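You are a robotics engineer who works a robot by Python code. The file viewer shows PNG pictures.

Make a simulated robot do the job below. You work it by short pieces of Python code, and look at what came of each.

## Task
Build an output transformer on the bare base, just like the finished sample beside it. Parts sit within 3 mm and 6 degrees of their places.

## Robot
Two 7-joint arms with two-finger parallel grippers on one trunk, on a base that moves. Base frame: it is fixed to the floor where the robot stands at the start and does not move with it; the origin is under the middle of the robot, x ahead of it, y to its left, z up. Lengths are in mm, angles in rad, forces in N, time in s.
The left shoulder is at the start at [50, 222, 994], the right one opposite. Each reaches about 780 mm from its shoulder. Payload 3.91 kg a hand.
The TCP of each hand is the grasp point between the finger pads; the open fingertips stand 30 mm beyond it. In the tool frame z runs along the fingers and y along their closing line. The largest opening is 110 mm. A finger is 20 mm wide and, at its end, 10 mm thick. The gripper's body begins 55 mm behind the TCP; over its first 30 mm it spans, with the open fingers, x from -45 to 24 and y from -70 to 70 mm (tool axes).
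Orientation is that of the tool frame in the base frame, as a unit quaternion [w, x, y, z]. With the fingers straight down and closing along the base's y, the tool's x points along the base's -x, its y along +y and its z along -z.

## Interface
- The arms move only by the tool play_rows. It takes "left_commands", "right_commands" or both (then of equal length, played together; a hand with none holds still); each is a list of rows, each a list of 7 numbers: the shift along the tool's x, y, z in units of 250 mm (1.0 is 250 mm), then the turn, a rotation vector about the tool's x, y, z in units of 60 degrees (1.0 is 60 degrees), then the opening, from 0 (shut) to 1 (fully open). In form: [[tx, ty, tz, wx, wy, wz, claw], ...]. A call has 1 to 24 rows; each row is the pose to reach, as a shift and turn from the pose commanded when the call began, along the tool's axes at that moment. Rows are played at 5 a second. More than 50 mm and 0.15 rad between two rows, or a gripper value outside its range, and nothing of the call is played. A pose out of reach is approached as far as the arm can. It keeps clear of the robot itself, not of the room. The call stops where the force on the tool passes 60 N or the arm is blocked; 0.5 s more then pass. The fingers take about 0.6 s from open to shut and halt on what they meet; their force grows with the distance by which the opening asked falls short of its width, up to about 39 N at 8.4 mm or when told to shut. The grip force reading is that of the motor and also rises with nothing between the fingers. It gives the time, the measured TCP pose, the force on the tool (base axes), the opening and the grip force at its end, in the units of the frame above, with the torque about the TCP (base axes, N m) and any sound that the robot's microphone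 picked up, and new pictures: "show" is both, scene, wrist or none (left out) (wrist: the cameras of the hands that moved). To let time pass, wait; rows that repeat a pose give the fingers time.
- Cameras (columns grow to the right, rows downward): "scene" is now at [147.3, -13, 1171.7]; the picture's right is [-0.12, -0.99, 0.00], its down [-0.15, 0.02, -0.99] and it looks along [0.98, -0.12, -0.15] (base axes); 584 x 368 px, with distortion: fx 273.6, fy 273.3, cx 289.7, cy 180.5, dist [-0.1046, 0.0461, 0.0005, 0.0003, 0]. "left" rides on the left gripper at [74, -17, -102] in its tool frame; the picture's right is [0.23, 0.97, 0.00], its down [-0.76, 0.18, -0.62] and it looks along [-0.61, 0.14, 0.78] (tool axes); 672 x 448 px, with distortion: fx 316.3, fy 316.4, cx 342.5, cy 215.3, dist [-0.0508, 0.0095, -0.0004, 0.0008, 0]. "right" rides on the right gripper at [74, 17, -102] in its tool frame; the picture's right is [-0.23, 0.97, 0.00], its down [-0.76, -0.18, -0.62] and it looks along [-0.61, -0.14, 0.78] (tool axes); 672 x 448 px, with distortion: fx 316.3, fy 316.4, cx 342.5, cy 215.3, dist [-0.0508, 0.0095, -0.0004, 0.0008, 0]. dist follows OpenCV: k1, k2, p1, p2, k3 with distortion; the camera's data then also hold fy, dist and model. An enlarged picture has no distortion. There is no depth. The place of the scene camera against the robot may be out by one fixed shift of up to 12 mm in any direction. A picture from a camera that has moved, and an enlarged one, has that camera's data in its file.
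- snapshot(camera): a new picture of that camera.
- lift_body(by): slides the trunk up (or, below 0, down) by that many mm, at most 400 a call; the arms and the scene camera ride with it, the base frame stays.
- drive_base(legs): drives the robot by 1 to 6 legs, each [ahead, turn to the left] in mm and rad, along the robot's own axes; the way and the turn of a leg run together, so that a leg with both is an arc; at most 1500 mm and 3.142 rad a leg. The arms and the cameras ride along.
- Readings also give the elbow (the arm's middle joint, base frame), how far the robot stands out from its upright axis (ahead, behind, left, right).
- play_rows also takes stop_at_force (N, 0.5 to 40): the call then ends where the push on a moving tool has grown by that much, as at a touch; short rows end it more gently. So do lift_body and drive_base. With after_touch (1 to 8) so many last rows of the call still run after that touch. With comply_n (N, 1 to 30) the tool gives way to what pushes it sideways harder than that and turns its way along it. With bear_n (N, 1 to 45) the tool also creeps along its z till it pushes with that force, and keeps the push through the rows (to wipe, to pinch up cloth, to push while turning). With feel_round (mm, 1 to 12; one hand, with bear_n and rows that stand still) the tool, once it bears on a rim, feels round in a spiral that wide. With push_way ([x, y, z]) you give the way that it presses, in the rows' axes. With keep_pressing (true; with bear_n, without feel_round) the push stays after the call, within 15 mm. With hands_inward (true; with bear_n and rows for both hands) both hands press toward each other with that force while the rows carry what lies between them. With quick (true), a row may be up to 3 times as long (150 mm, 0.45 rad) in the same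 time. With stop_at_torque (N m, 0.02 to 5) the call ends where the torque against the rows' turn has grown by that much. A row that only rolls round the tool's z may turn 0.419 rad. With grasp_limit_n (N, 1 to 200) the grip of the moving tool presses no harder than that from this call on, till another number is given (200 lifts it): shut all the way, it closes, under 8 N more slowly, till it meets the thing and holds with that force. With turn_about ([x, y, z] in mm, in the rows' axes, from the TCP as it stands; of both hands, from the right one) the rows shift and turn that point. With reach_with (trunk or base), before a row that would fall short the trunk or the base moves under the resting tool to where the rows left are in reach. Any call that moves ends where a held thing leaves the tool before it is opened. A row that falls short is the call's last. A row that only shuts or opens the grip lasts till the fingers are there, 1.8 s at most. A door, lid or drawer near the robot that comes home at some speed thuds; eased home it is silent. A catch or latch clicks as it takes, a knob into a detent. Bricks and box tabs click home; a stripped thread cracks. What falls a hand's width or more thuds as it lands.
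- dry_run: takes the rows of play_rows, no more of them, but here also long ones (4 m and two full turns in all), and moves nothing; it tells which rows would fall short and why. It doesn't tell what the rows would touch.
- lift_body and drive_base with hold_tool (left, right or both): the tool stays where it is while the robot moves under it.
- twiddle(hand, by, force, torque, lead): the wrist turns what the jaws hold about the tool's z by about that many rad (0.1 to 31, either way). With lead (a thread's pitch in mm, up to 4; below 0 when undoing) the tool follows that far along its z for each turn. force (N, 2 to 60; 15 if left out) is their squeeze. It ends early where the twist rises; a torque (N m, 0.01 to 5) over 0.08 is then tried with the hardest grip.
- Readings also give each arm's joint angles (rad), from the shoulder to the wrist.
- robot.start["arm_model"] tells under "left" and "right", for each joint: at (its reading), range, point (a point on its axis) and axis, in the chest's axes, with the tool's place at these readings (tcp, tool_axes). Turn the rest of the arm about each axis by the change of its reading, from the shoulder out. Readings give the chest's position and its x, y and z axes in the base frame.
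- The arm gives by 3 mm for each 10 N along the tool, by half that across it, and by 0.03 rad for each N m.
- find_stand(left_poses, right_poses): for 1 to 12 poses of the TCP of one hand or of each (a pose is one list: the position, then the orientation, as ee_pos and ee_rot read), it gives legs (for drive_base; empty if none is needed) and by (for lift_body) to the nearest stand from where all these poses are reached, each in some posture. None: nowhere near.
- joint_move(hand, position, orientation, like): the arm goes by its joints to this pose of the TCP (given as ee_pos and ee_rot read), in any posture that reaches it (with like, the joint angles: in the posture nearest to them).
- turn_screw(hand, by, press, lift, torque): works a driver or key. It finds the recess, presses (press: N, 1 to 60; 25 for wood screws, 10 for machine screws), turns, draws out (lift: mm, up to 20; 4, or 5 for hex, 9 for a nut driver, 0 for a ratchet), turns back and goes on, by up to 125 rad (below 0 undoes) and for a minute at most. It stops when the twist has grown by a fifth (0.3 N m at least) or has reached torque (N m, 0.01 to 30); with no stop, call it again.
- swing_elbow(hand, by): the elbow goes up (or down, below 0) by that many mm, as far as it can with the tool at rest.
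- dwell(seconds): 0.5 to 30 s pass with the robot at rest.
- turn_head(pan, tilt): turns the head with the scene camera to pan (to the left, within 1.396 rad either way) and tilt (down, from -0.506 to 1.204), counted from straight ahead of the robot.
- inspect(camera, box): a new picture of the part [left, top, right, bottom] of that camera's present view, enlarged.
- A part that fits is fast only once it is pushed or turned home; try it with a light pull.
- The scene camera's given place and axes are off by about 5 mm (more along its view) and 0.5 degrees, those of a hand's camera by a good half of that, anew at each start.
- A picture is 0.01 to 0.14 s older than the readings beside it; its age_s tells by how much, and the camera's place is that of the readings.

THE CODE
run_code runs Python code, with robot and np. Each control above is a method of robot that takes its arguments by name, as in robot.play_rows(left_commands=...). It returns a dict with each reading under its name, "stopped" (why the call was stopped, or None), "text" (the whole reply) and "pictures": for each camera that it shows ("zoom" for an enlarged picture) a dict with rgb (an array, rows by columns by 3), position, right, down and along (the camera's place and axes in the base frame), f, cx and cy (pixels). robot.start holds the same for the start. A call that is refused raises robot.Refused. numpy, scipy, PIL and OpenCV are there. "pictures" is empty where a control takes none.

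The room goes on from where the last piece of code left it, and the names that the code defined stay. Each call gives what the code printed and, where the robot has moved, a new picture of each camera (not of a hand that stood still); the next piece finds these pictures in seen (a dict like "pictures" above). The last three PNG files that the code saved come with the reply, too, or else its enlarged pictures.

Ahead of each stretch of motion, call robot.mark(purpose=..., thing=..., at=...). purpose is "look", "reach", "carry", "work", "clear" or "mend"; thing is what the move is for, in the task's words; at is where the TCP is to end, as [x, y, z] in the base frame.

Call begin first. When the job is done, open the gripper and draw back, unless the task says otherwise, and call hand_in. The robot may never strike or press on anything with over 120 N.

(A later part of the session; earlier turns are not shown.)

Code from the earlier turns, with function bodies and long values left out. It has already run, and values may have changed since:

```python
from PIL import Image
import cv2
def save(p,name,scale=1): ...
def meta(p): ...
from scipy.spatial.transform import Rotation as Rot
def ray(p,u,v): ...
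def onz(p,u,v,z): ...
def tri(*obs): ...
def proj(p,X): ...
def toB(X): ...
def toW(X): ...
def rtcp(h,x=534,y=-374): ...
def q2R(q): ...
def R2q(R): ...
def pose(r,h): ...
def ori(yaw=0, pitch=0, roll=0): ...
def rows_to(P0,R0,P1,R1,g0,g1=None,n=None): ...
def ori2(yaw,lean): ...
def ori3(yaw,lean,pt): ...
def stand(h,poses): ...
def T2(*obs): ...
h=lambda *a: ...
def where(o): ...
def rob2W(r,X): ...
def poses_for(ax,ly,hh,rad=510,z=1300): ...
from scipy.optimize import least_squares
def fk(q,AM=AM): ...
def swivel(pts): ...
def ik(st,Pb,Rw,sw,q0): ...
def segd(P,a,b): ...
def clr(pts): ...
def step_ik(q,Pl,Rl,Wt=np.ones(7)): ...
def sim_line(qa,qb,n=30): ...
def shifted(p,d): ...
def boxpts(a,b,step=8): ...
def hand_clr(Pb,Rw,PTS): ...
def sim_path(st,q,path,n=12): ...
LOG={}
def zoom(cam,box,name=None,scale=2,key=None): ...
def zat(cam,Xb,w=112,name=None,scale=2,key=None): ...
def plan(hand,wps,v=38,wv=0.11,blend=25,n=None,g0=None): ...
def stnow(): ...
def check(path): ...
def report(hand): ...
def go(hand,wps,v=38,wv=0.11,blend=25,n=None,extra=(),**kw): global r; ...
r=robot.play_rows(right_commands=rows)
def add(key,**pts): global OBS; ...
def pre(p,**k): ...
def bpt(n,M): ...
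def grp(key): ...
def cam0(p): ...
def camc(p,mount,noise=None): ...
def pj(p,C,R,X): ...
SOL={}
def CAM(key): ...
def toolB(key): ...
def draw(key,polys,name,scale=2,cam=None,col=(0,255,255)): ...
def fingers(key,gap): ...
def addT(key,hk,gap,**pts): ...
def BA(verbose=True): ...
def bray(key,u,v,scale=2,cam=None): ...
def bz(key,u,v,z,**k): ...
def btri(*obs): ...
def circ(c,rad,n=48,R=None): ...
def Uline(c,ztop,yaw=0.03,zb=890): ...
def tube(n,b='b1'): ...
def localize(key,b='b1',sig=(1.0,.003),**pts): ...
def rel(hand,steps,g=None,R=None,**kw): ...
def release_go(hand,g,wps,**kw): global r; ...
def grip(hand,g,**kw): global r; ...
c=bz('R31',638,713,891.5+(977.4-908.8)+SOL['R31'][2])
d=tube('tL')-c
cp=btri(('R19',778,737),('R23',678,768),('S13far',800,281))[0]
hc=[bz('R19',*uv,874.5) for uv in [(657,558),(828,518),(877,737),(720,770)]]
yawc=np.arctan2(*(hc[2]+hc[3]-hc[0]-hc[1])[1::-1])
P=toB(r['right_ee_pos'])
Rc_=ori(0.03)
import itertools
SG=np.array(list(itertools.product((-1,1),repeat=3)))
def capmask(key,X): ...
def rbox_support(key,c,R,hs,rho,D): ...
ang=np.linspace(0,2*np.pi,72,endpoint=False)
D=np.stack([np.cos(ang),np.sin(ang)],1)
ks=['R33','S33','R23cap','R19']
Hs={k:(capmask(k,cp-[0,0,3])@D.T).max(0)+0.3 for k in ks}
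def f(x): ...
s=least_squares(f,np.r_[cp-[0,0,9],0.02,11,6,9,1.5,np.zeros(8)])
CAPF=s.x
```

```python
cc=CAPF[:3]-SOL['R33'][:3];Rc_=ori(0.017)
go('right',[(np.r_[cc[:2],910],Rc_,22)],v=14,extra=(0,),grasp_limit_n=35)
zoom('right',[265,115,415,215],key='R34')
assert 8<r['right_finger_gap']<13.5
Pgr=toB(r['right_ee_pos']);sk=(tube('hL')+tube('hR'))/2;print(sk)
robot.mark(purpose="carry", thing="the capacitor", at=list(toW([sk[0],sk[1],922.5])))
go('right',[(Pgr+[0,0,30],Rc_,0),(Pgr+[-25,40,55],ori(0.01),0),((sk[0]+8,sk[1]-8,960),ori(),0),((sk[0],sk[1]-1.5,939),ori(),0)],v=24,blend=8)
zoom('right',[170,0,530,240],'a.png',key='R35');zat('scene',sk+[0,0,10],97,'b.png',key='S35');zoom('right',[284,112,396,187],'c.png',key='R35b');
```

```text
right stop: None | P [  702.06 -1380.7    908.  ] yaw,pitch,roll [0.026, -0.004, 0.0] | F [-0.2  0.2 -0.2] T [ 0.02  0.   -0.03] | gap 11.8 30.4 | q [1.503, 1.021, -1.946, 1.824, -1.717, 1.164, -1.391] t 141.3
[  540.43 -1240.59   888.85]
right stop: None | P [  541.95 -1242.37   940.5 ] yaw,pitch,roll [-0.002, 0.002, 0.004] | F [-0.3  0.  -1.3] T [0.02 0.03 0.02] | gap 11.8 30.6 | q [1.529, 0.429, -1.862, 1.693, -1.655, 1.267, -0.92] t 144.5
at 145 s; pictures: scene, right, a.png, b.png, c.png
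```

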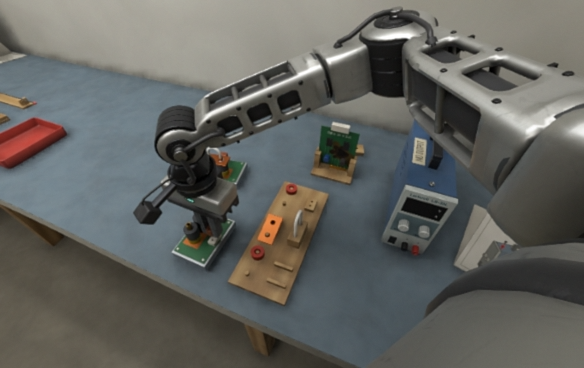

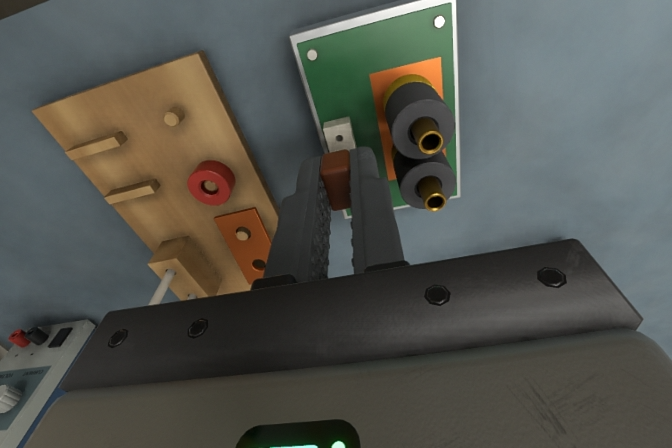

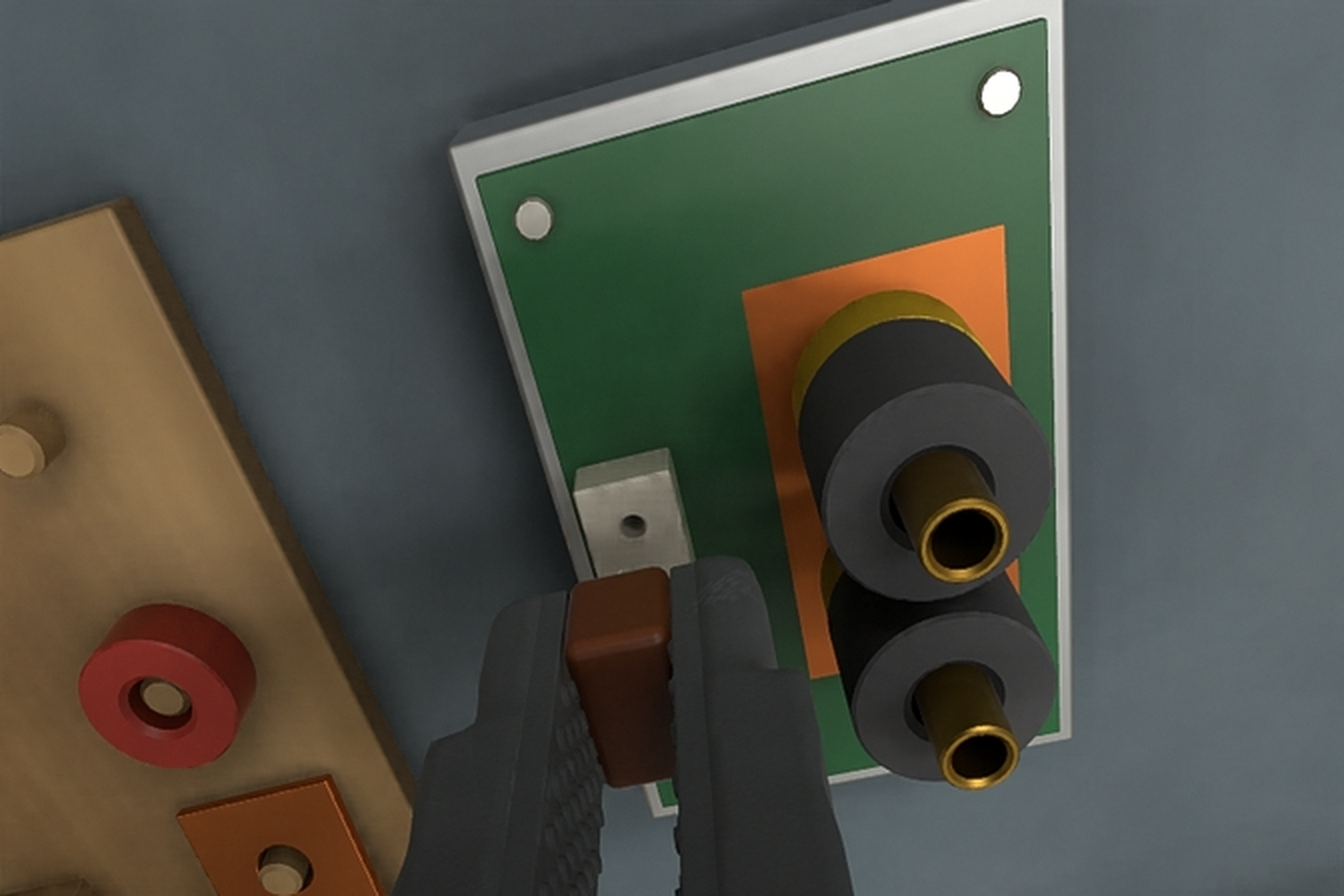

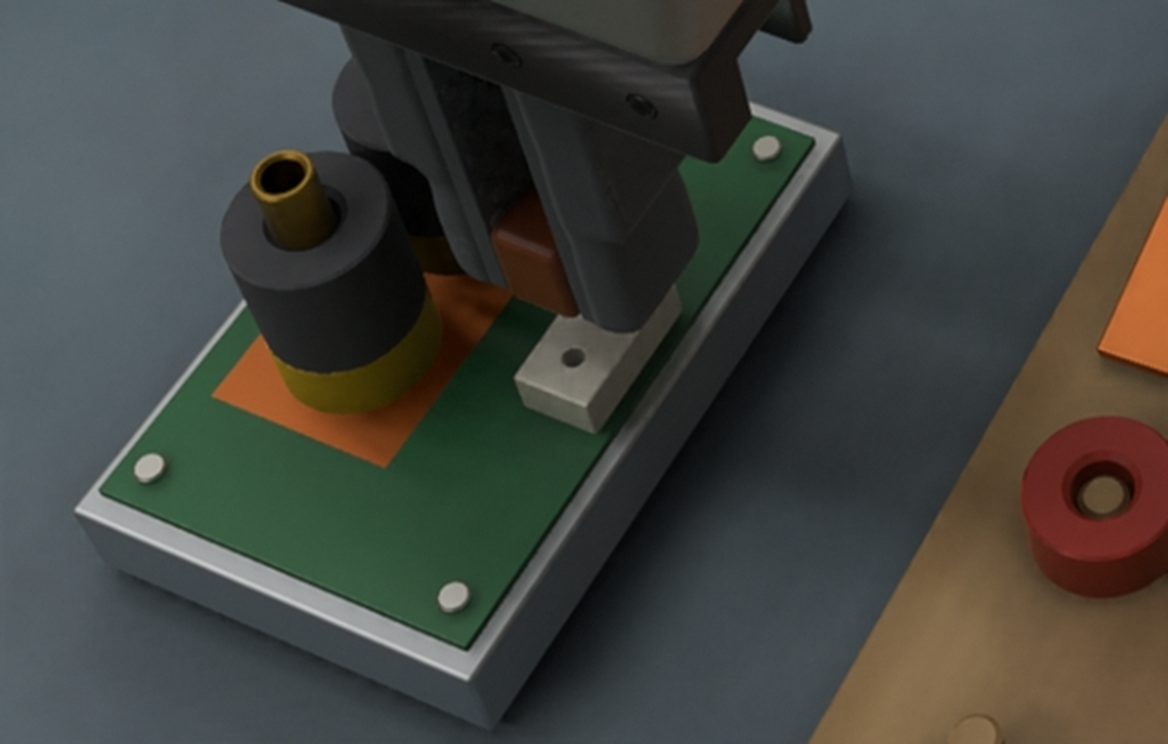

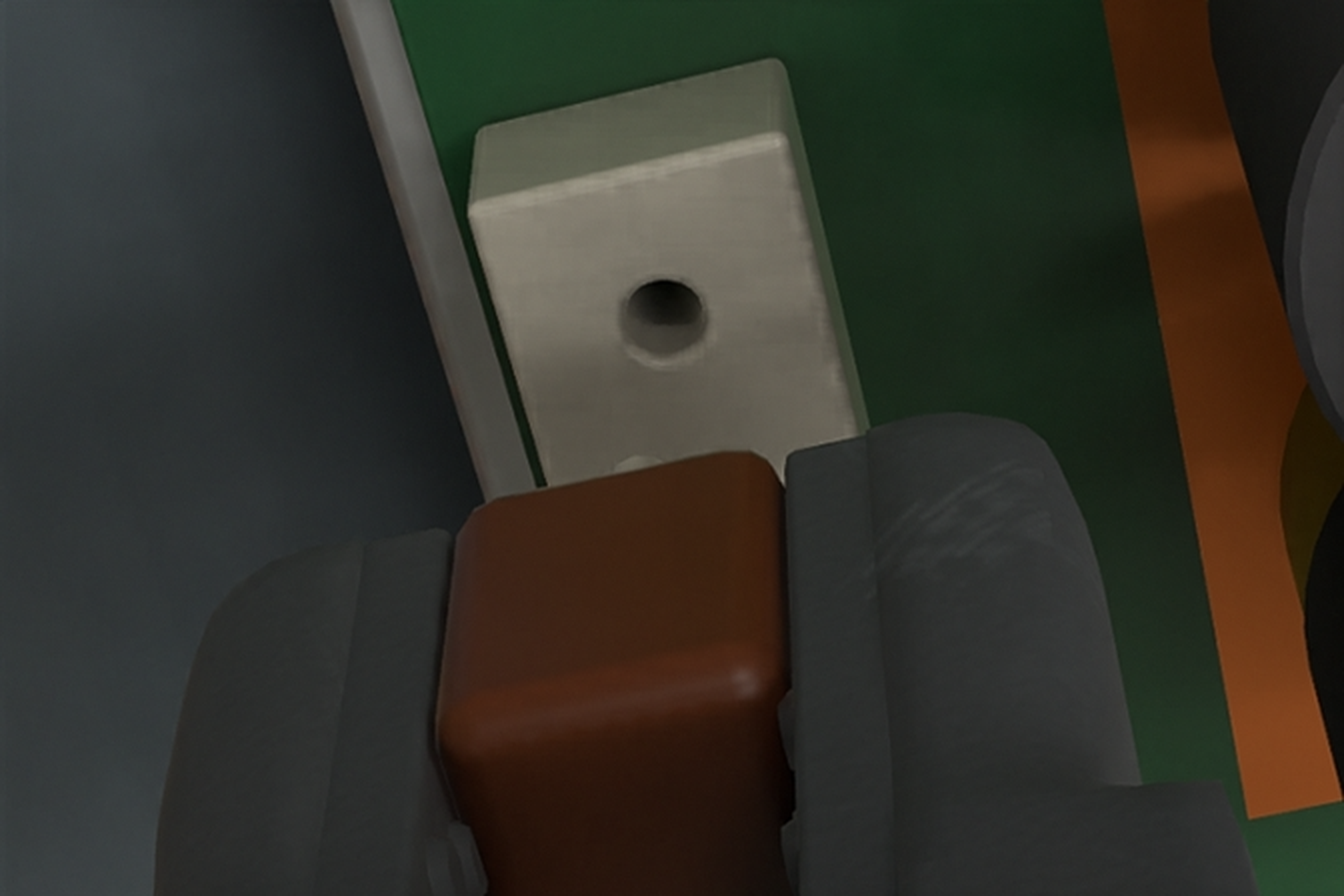

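```python
localize('R35',sFL=(534,219),sBL=(999,92),pFL=(742,292),pBL=(1004,225),hL=(633,526),tL=(963,541),tR=(980,758),pFR=(809,679))
localize('S35',tL=(282,176),hL=(573,357),sFR=(766,148),sBL=(149,467),sFL=(454,596),pBL=(212,397),pFL=(387,467))
print('hole check',bz('R35b',664,321,tube('hL')[2])-tube('hL'))
Pt,Rt=toolB('R35');print('tool',Pt,(Rt*Rot.from_quat([0,1,0,0]).inv()).as_euler('ZYX').round(4).tolist())
zc=885.4+(Pt[2]-908.0)
hull=capmask('R35',np.r_[Pt[:2],zc+8]);hull2=capmask('R35b',np.r_[Pt[0]-10,Pt[1],zc]);hull3=capmask('S35',np.r_[Pt[0]-10.7,Pt[1],zc])
Rcap=Rt*Rot.from_quat([0,1,0,0]).inv()
def dirs(*a): a=np.radians(a);return np.stack([np.cos(a),np.sin(a)],1)
sets=[('R35',hull,dirs(79,85,100,125,150)),('R35b',hull2,dirs(-101,-95,-80,-60,-45,-110,-130,-150))]
def f(x): return np.concatenate([(rbox_support(k,x,Rcap,CAPF[4:7],CAPF[7],d)-(hl@d.T).max(0)-0.3)/(1 if k=='R35' else 2.5) for k,hl,d in sets]+[[(x[2]-zc)/1.0]])
s=least_squares(f,np.r_[Pt[:2],zc]);cc=s.x;print(cc,zc,s.fun.round(1),'offset',cc-sk)
for L in (7,8,9): print(L,bz('R35b',635,456,cc[2]-8.9-L)+[1.1,0,0]-tube('hL'))
def boxl(c,R,hs): 
    X=R.apply(SG*hs)+c;return [X[[0,1,3,2,0]],X[[4,5,7,6,4]],X[[0,4]],X[[1,5]],X[[2,6]],X[[3,7]]]
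for k,n in(('R35b','a.png'),('S35','b.png')): draw(k,boxl(cc,Rcap,CAPF[4:7])+[circ(cc+[-6,0,-16.9],1.2),circ(tube('hL'),2)],n)
```

```text
R35 pose corr [-0.1067, 0.0349, 0.9067, 0.0022, 0.001, 0.0007] max res px 0.59
S35 pose corr [-0.4268, 0.1282, -0.112, -0.0002, -0.001, 0.0] max res px 0.77
hole check [ 0.17 -0.    0.  ]
tool [  541.85 -1242.33   941.41] [-0.0011, -0.0009, 0.0057]
[  542.28 -1241.94   916.03] 918.8067446313544 [ 1.3  1.5  0.9 -0.1 -0.3  0.4  0.8  0.5  0.2 -0.1  0.   0.1  0.4 -2.8] offset [ 1.84 -1.35 27.19]
7 [ 1.64 -1.29 11.29]
8 [ 2.13 -1.42 10.29]
9 [ 2.62 -1.55  9.29]
at 145 s; pictures: a.png, b.png
```

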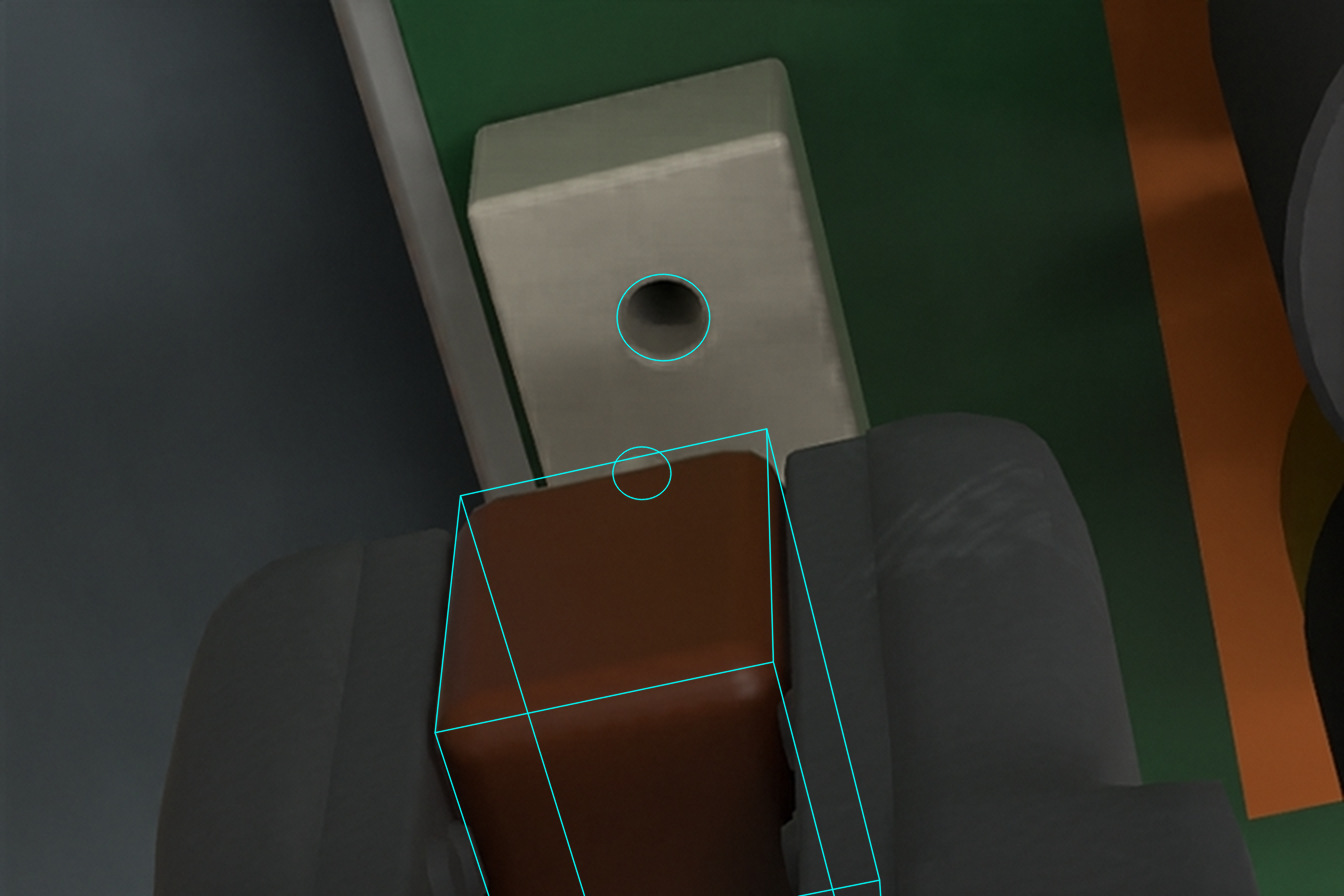

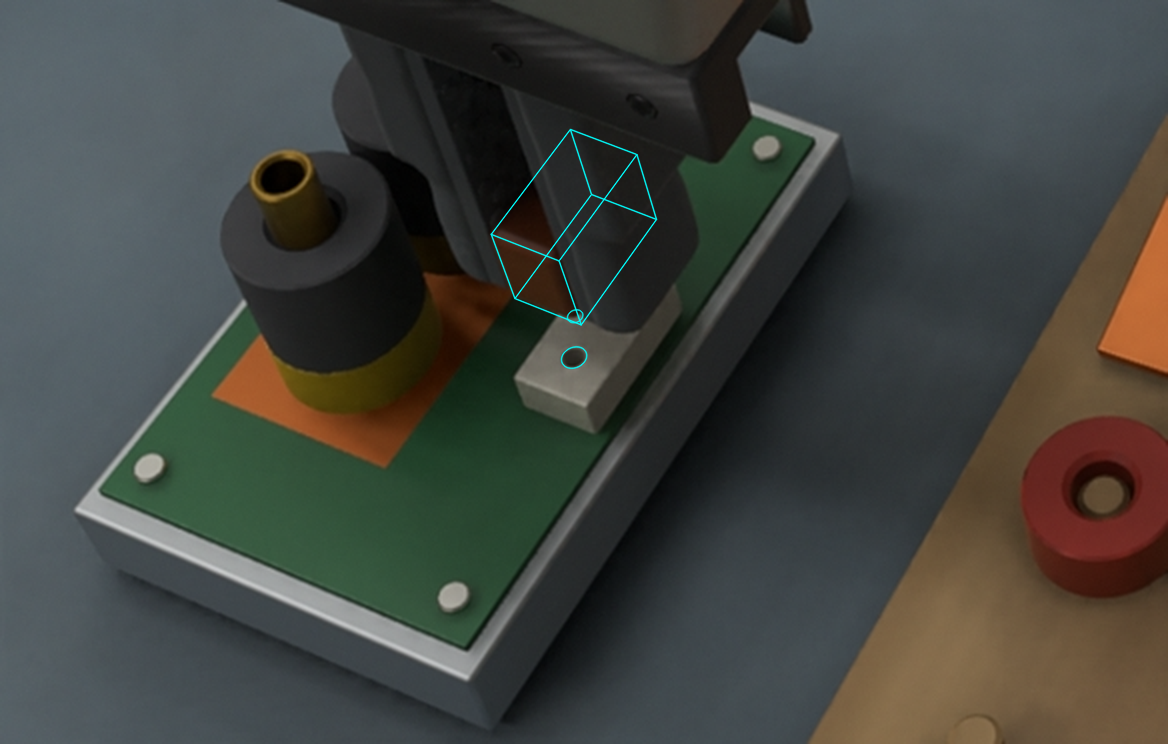

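```python
sets=[('R35',hull,dirs(79,85,100),1.5),('R35b',hull2,dirs(-101,-95,-80,-60,-110,-130),1.5),('S35',hull3,dirs(112,125,145,160,180,-150,-142),0.5)]
def f(x): return np.concatenate([(rbox_support(k,x,Rcap,CAPF[4:7],CAPF[7],d)-(hl@d.T).max(0)-0.3)/w for k,hl,d,w in sets])
s=least_squares(f,cc);cc=s.x;print(cc,s.fun.round(1),'offset',cc-sk)
for L in (7,8,9): print(L,bz('R35b',635,456,cc[2]-8.9-L)+[1.1,0,0]-tube('hL'))
draw('R34',boxl(CAPF[:3],Rot.from_euler('z',.017),CAPF[4:7])+[[SOL['chNR']],[SOL['chNL']]],'a.png')
zat('scene',CAPF[:3],97,'b.png',key='S35h');
```

```text
[  513.06 -1235.59   966.67] [  31.3   32.1   33.3   54.9   56.4   56.    50.6   58.2   66.8 -168.3
 -163.3 -142.2 -109.4  -37.3   76.7  105.2] offset [-27.37   5.    77.83]
7 [-23.25   5.44  61.93]
8 [-22.76   5.31  60.93]
9 [-22.27   5.17  59.93]
at 145 s; pictures: a.png, b.png
```

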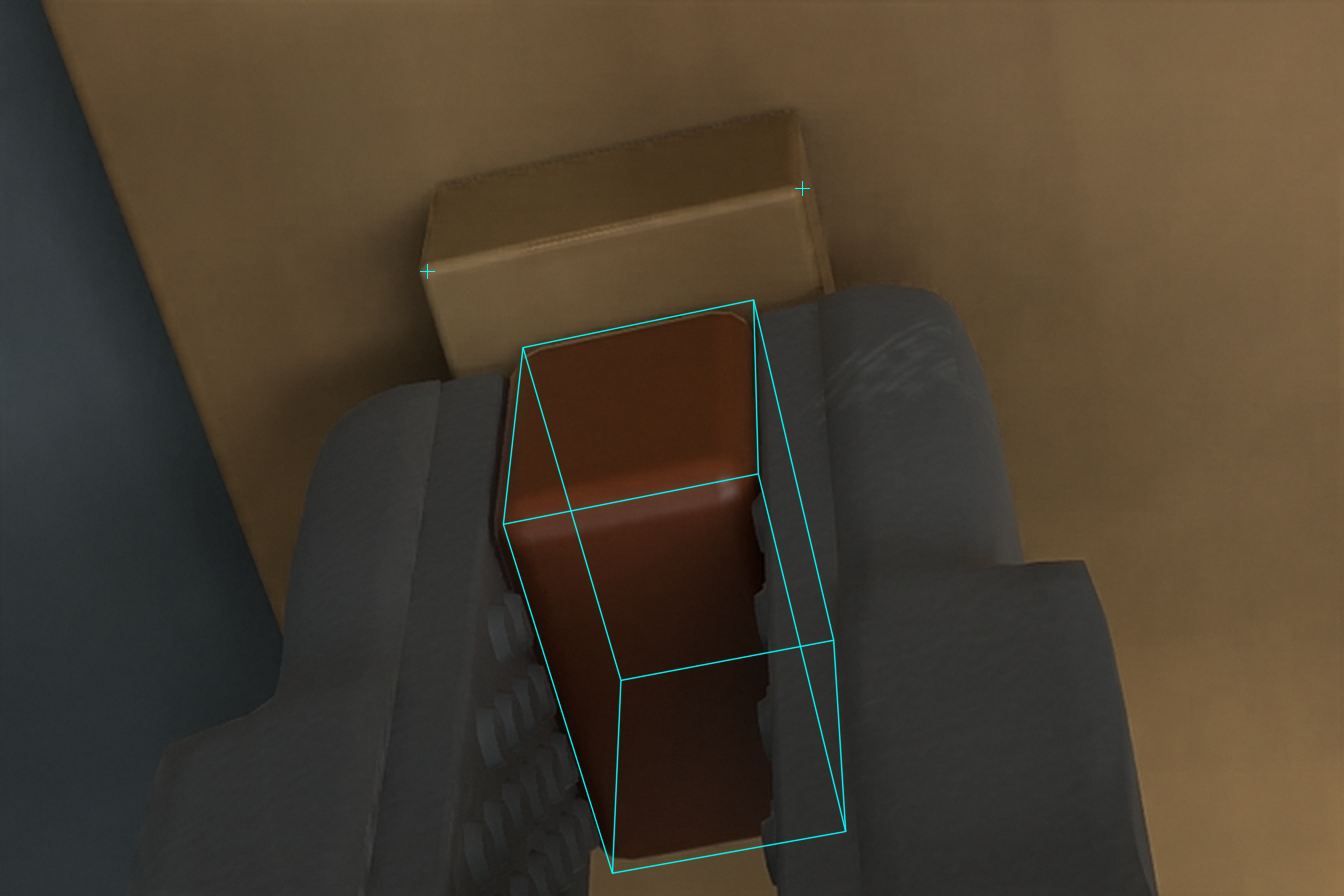

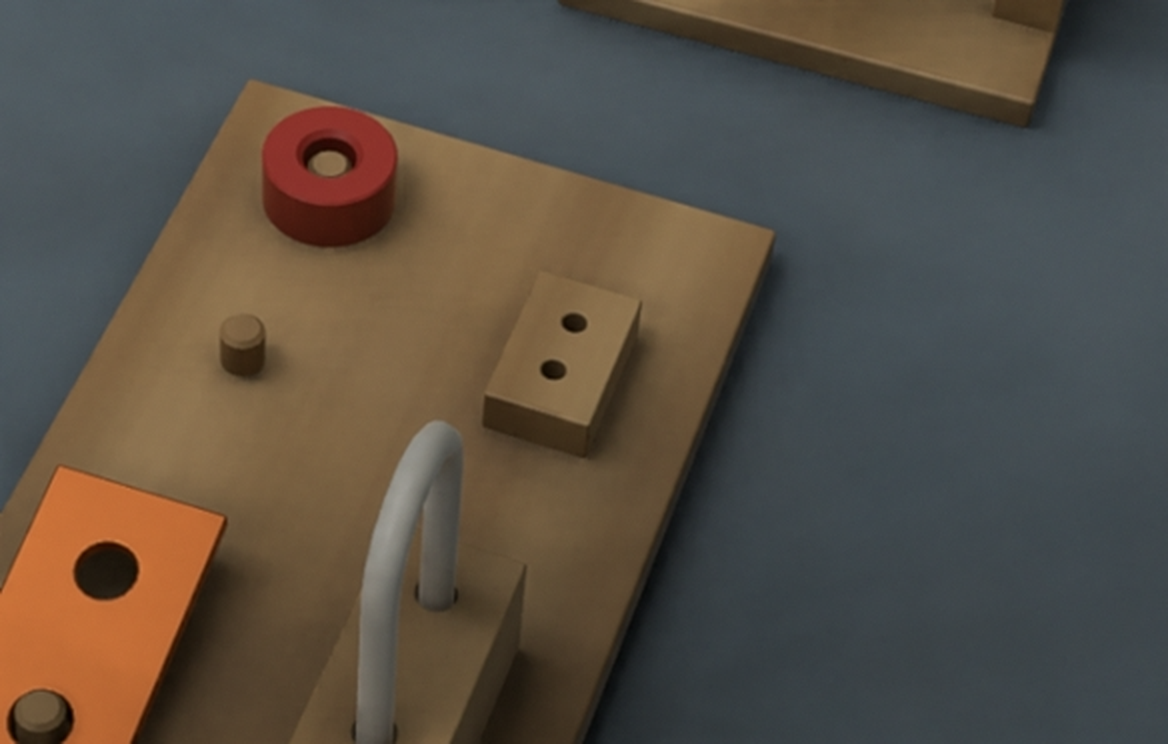

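```python
zoom('right',[265,115,415,215],key='R35c')
P34,R34_=toolB('R34');cl=R34_.inv().apply(CAPF[:3]-P34);cc=Pt+Rt.apply(cl);print(cl,cc,cc-sk)
draw('R35c',boxl(cc,Rcap,CAPF[4:7]),'a.png')
draw('S35',boxl(cc,Rcap,CAPF[4:7])+fingers('R35',11.8),'b.png',scale=4)
Image.open('b.png').crop((800,200,1600,900)).save('b.png')
```

```text
[-0.57  0.19 22.59] [  542.44 -1242.02   918.82] [ 2.01 -1.43 29.97]
at 145 s; pictures: a.png, b.png
```

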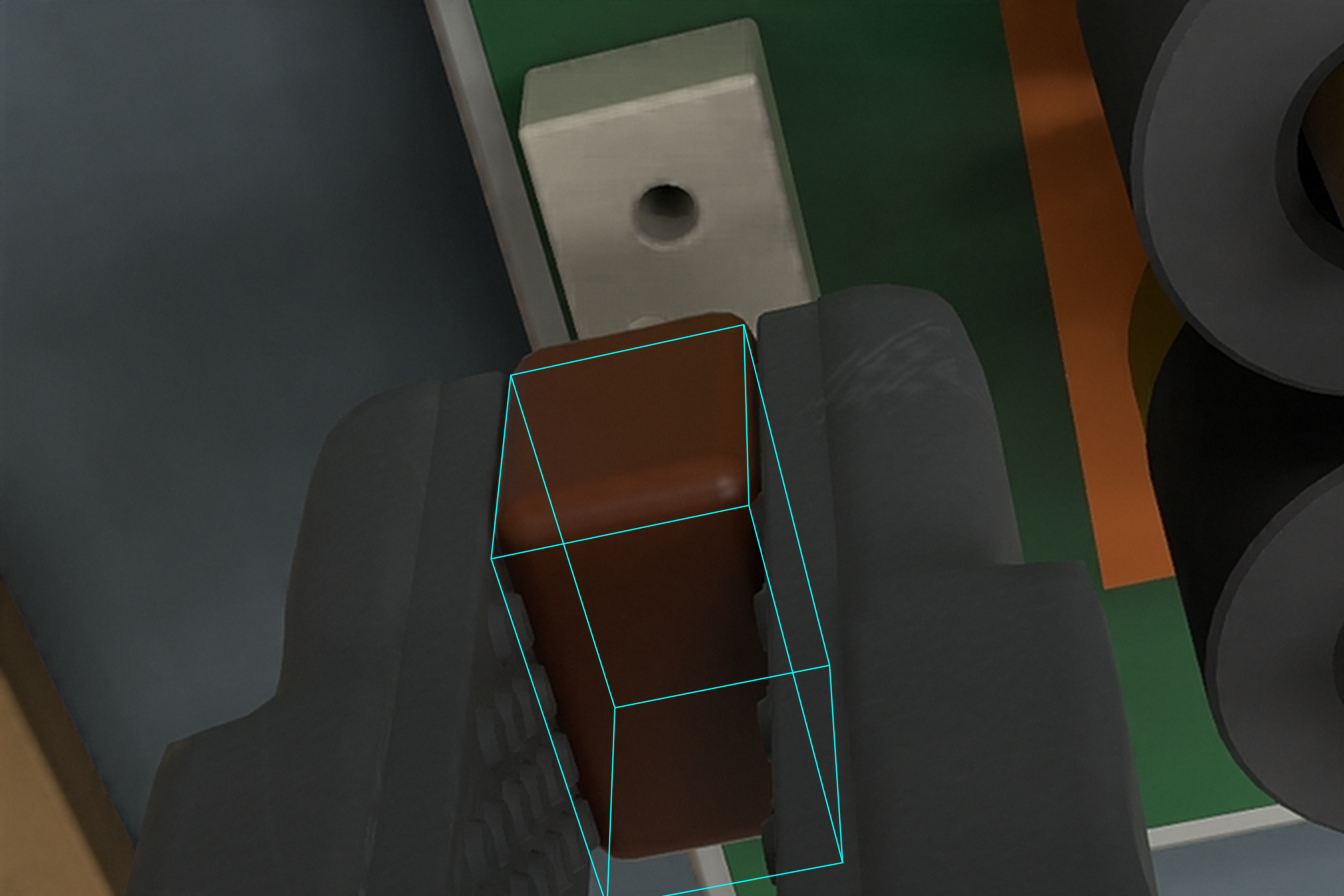

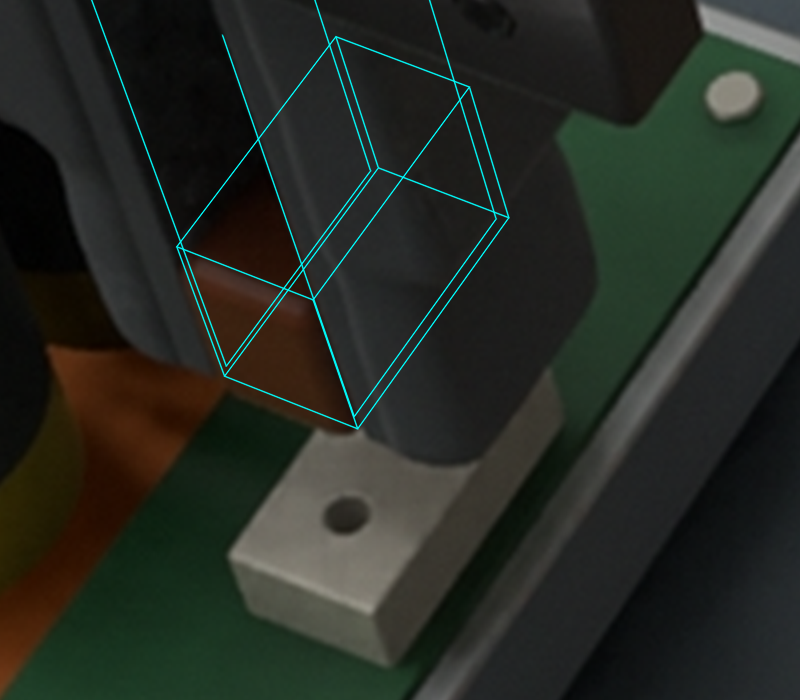

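```python
C34,M34=CAM('R34');C35,M35=CAM('R35')
capc=(CAPF[:3]+[0.1,-0.25,0]-C34)@M34;cc=C35+M35@capc;print(cc,cc-sk)
for L in (7,8,9): print(L,bz('R35b',635,456,cc[2]-8.9-L)+[1.1,0,0]-tube('hL'))
draw('R35c',boxl(cc,Rcap,CAPF[4:7]),'a.png')
draw('S35',boxl(cc,Rcap,CAPF[4:7]),'b.png',scale=4)
Image.open('b.png').crop((800,200,1600,900)).save('b.png')
for k in ['R18','R19','R21','R22','R25','R26','R28','R29','R31','R32','R33','R34','R35']:
    P,R=LOG[k]['tcp'];print(k,R.inv().apply(LOG[k]['position']-P))
```

```text
[  542.45 -1241.85   916.32] [ 2.01 -1.26 27.47]
7 [ 1.5  -1.25 11.57]
8 [ 1.99 -1.38 10.57]
9 [ 2.48 -1.52  9.57]
R18 [  72.57   17.06 -103.32]
R19 [  72.9    16.83 -103.51]
R21 [  73.97   17.57 -101.81]
R22 [  72.55   17.44 -101.3 ]
R25 [  70.97   17.12 -101.24]
R26 [  74.29   14.64 -102.35]
R28 [  73.54   17.09 -101.99]
R29 [  72.86   18.28 -102.43]
R31 [  72.57   15.28 -101.54]
R32 [  74.59   17.35 -102.31]
R33 [  72.89   16.19 -102.53]
R34 [  73.33   17.19 -104.17]
R35 [  73.46   17.36 -101.67]
at 145 s; pictures: a.png, b.png
```

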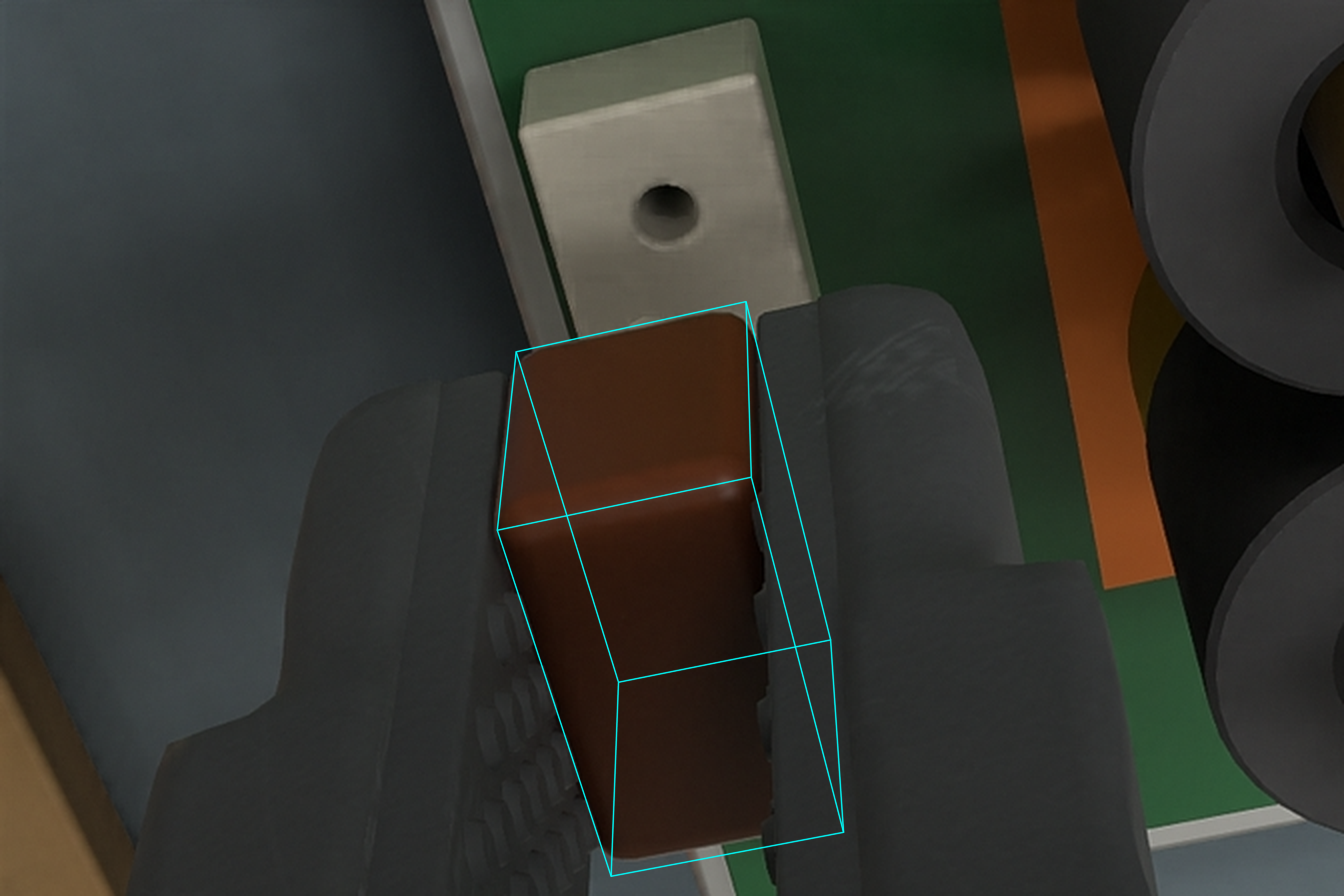

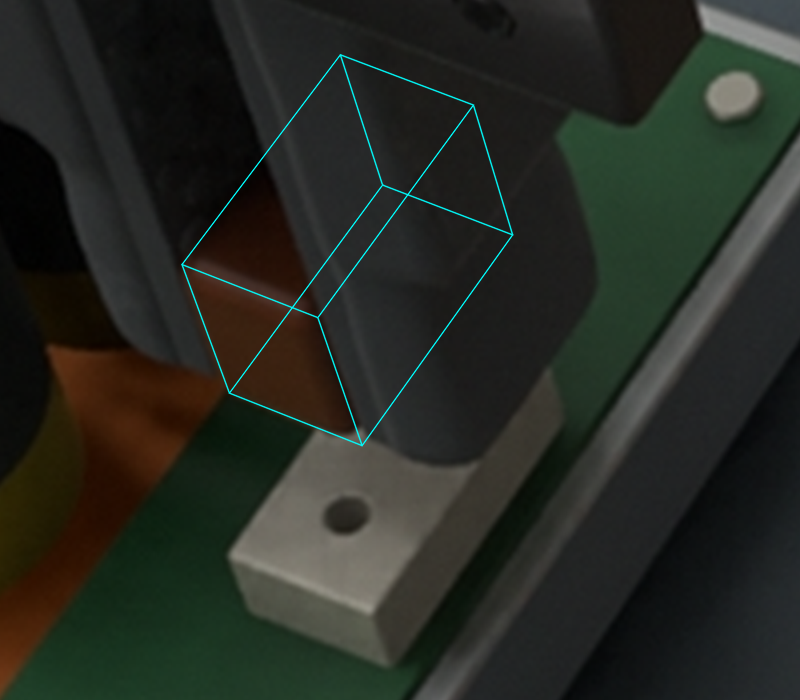

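```python
rel('right',[(-2.0,1.3,-5),(-2.0,1.3,-19)],v=2.5,blend=0.6,stop_at_force=6)
zoom('right',[170,0,530,240],'a.png',key='R36');zat('scene',sk+[0,0,10],97,'b.png',key='S36');zoom('right',[265,115,415,215],'c.png',key='R36b')
C,M_=CAM('R36');print(C+M_@capc-sk-[0,0,8.9])
```

```text
right stop: stopped in row 9 (right hand): the force on the tool changed by as much as was asked; the commanded pose now lies on the row's line, as far along as the tool got | P [  539.39 -1241.     926.9 ] yaw,pitch,roll [0.001, 0.003, 0.005] | F [0.6 0.  0.7] T [ 0.02 -0.05  0.06] | gap 11.8 30.2 | q [1.503, 0.415, -1.873, 1.674, -1.677, 1.248, -0.918] t 146.8
   > stopped in row 9 (right hand): the force on the tool changed by as much as was asked; the commanded pose now lies on the row's line, as far along as the tool got
[0.31 0.43 4.83]
at 147 s; pictures: scene, right, a.png, b.png, c.png
```

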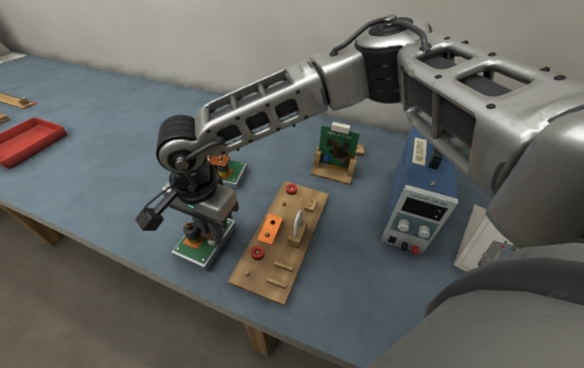

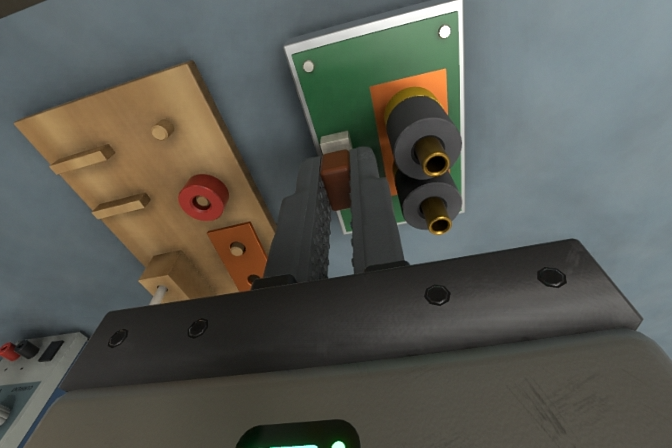

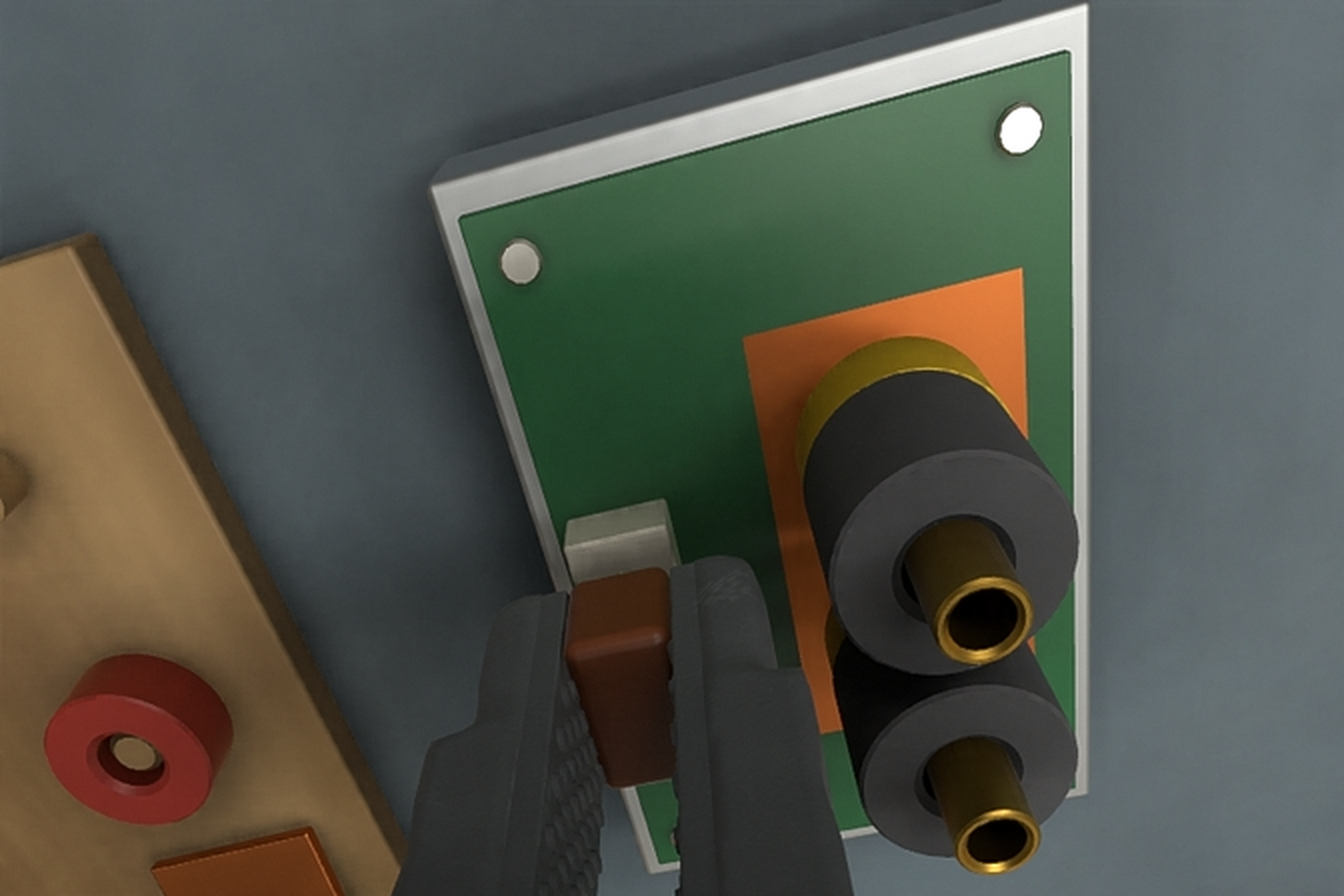

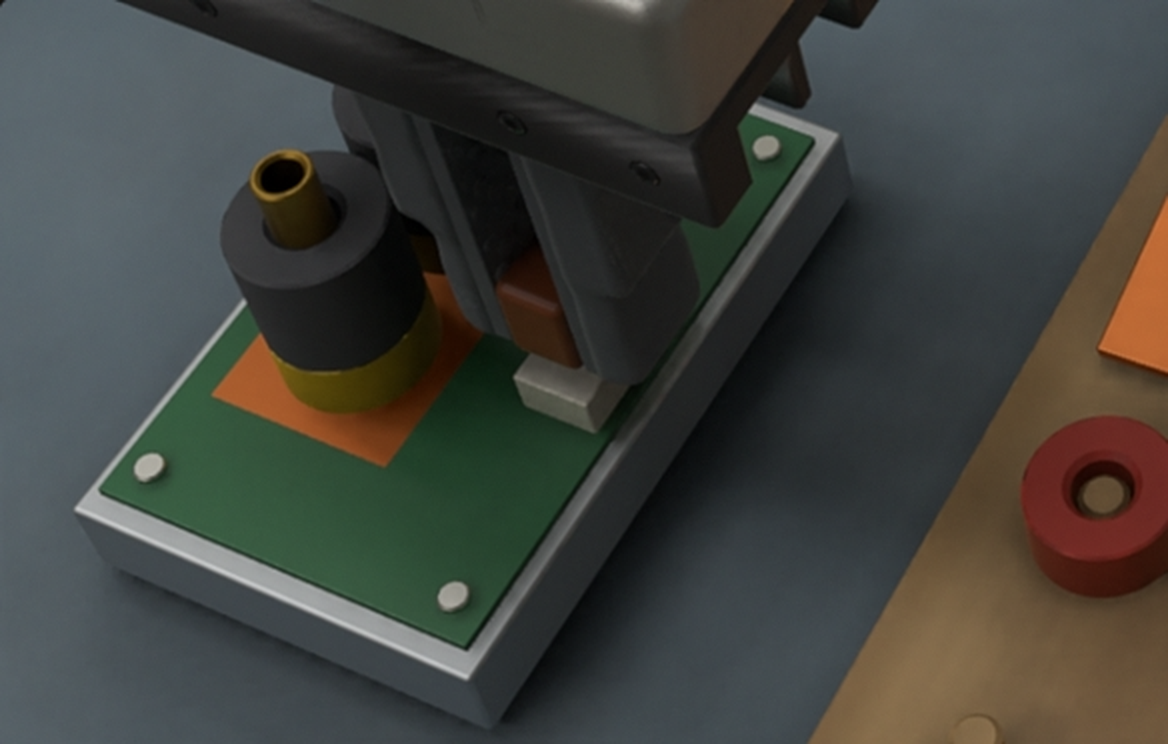

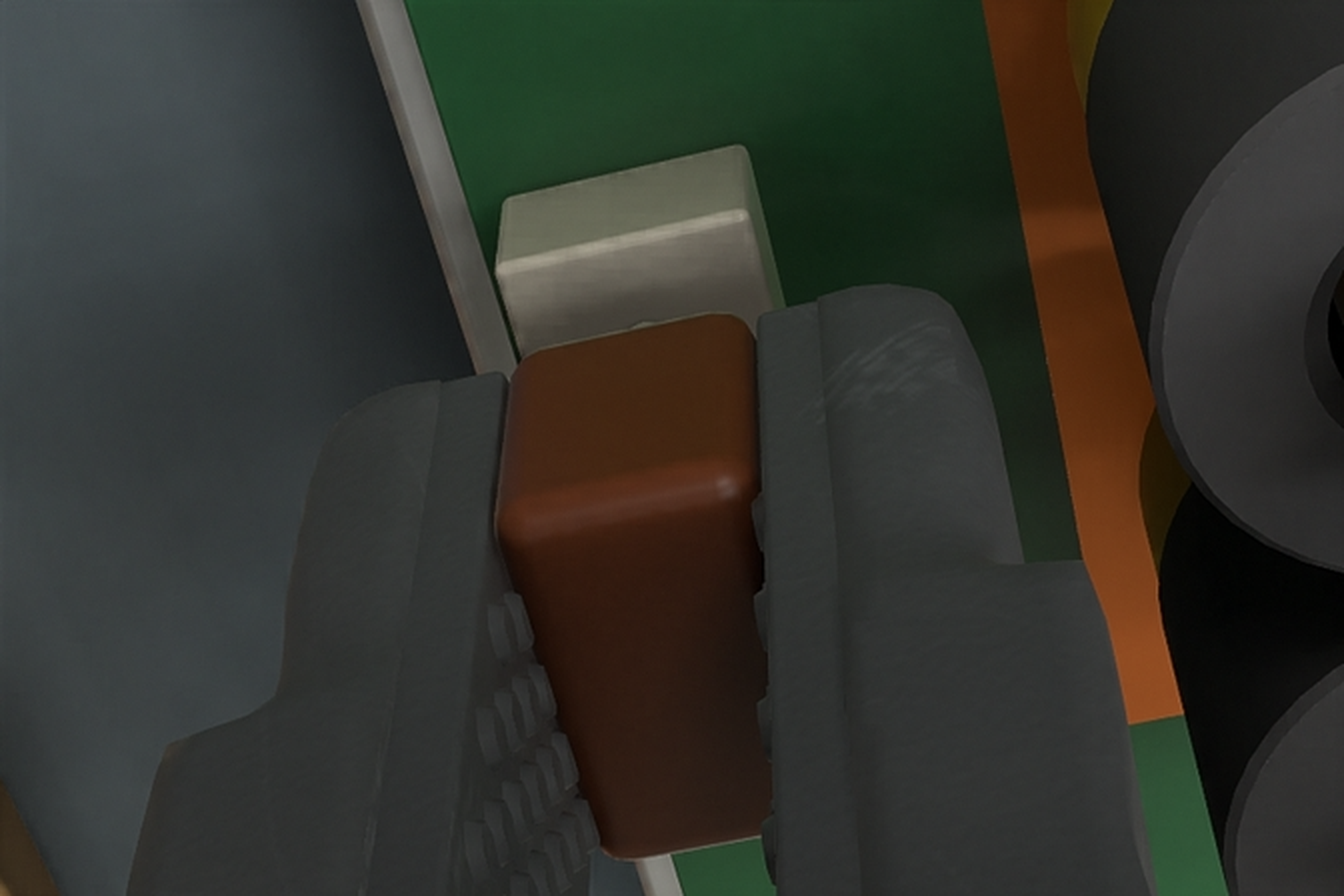

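```python
localize('R36',sFL=(520,262),sBL=(1019,129),pFL=(743,337),pBL=(1022,268),tL=(983,620),tR=(998,841))
C,M_=CAM('R36');d=C+M_@capc-sk-[0,0,8.9];print(d)
robot.mark(purpose="work", thing="the capacitor", at=list(toW([sk[0],sk[1],922])))
rel('right',[(0,0,-11.5)],v=1.6,stop_at_force=22)
zoom('right',[170,0,530,240],'a.png',key='R37');zat('scene',sk+[0,0,10],97,'b.png',key='S37');zoom('right',[265,115,415,215],'c.png',key='R37b')
C,M_=CAM('R37');print(C+M_@capc-sk-[0,0,8.9])
```

```text
R36 pose corr [-0.0567, -0.5961, 0.6163, 0.001, 0.0005, -0.0011] max res px 0.31
[ 0.24 -0.14  5.44]
right stop: None | P [  539.63 -1241.68   921.6 ] yaw,pitch,roll [0.001, 0.003, 0.005] | F [ 1.4 -2.9 10.5] T [-0.05  0.    0.02] | gap 11.8 30.2 | q [1.489, 0.412, -1.878, 1.662, -1.686, 1.239, -0.922] t 149.0
   > heard: snap
[-0.63 -0.52 -1.7 ]
at 149 s; pictures: scene, right, a.png, b.png, c.png
```

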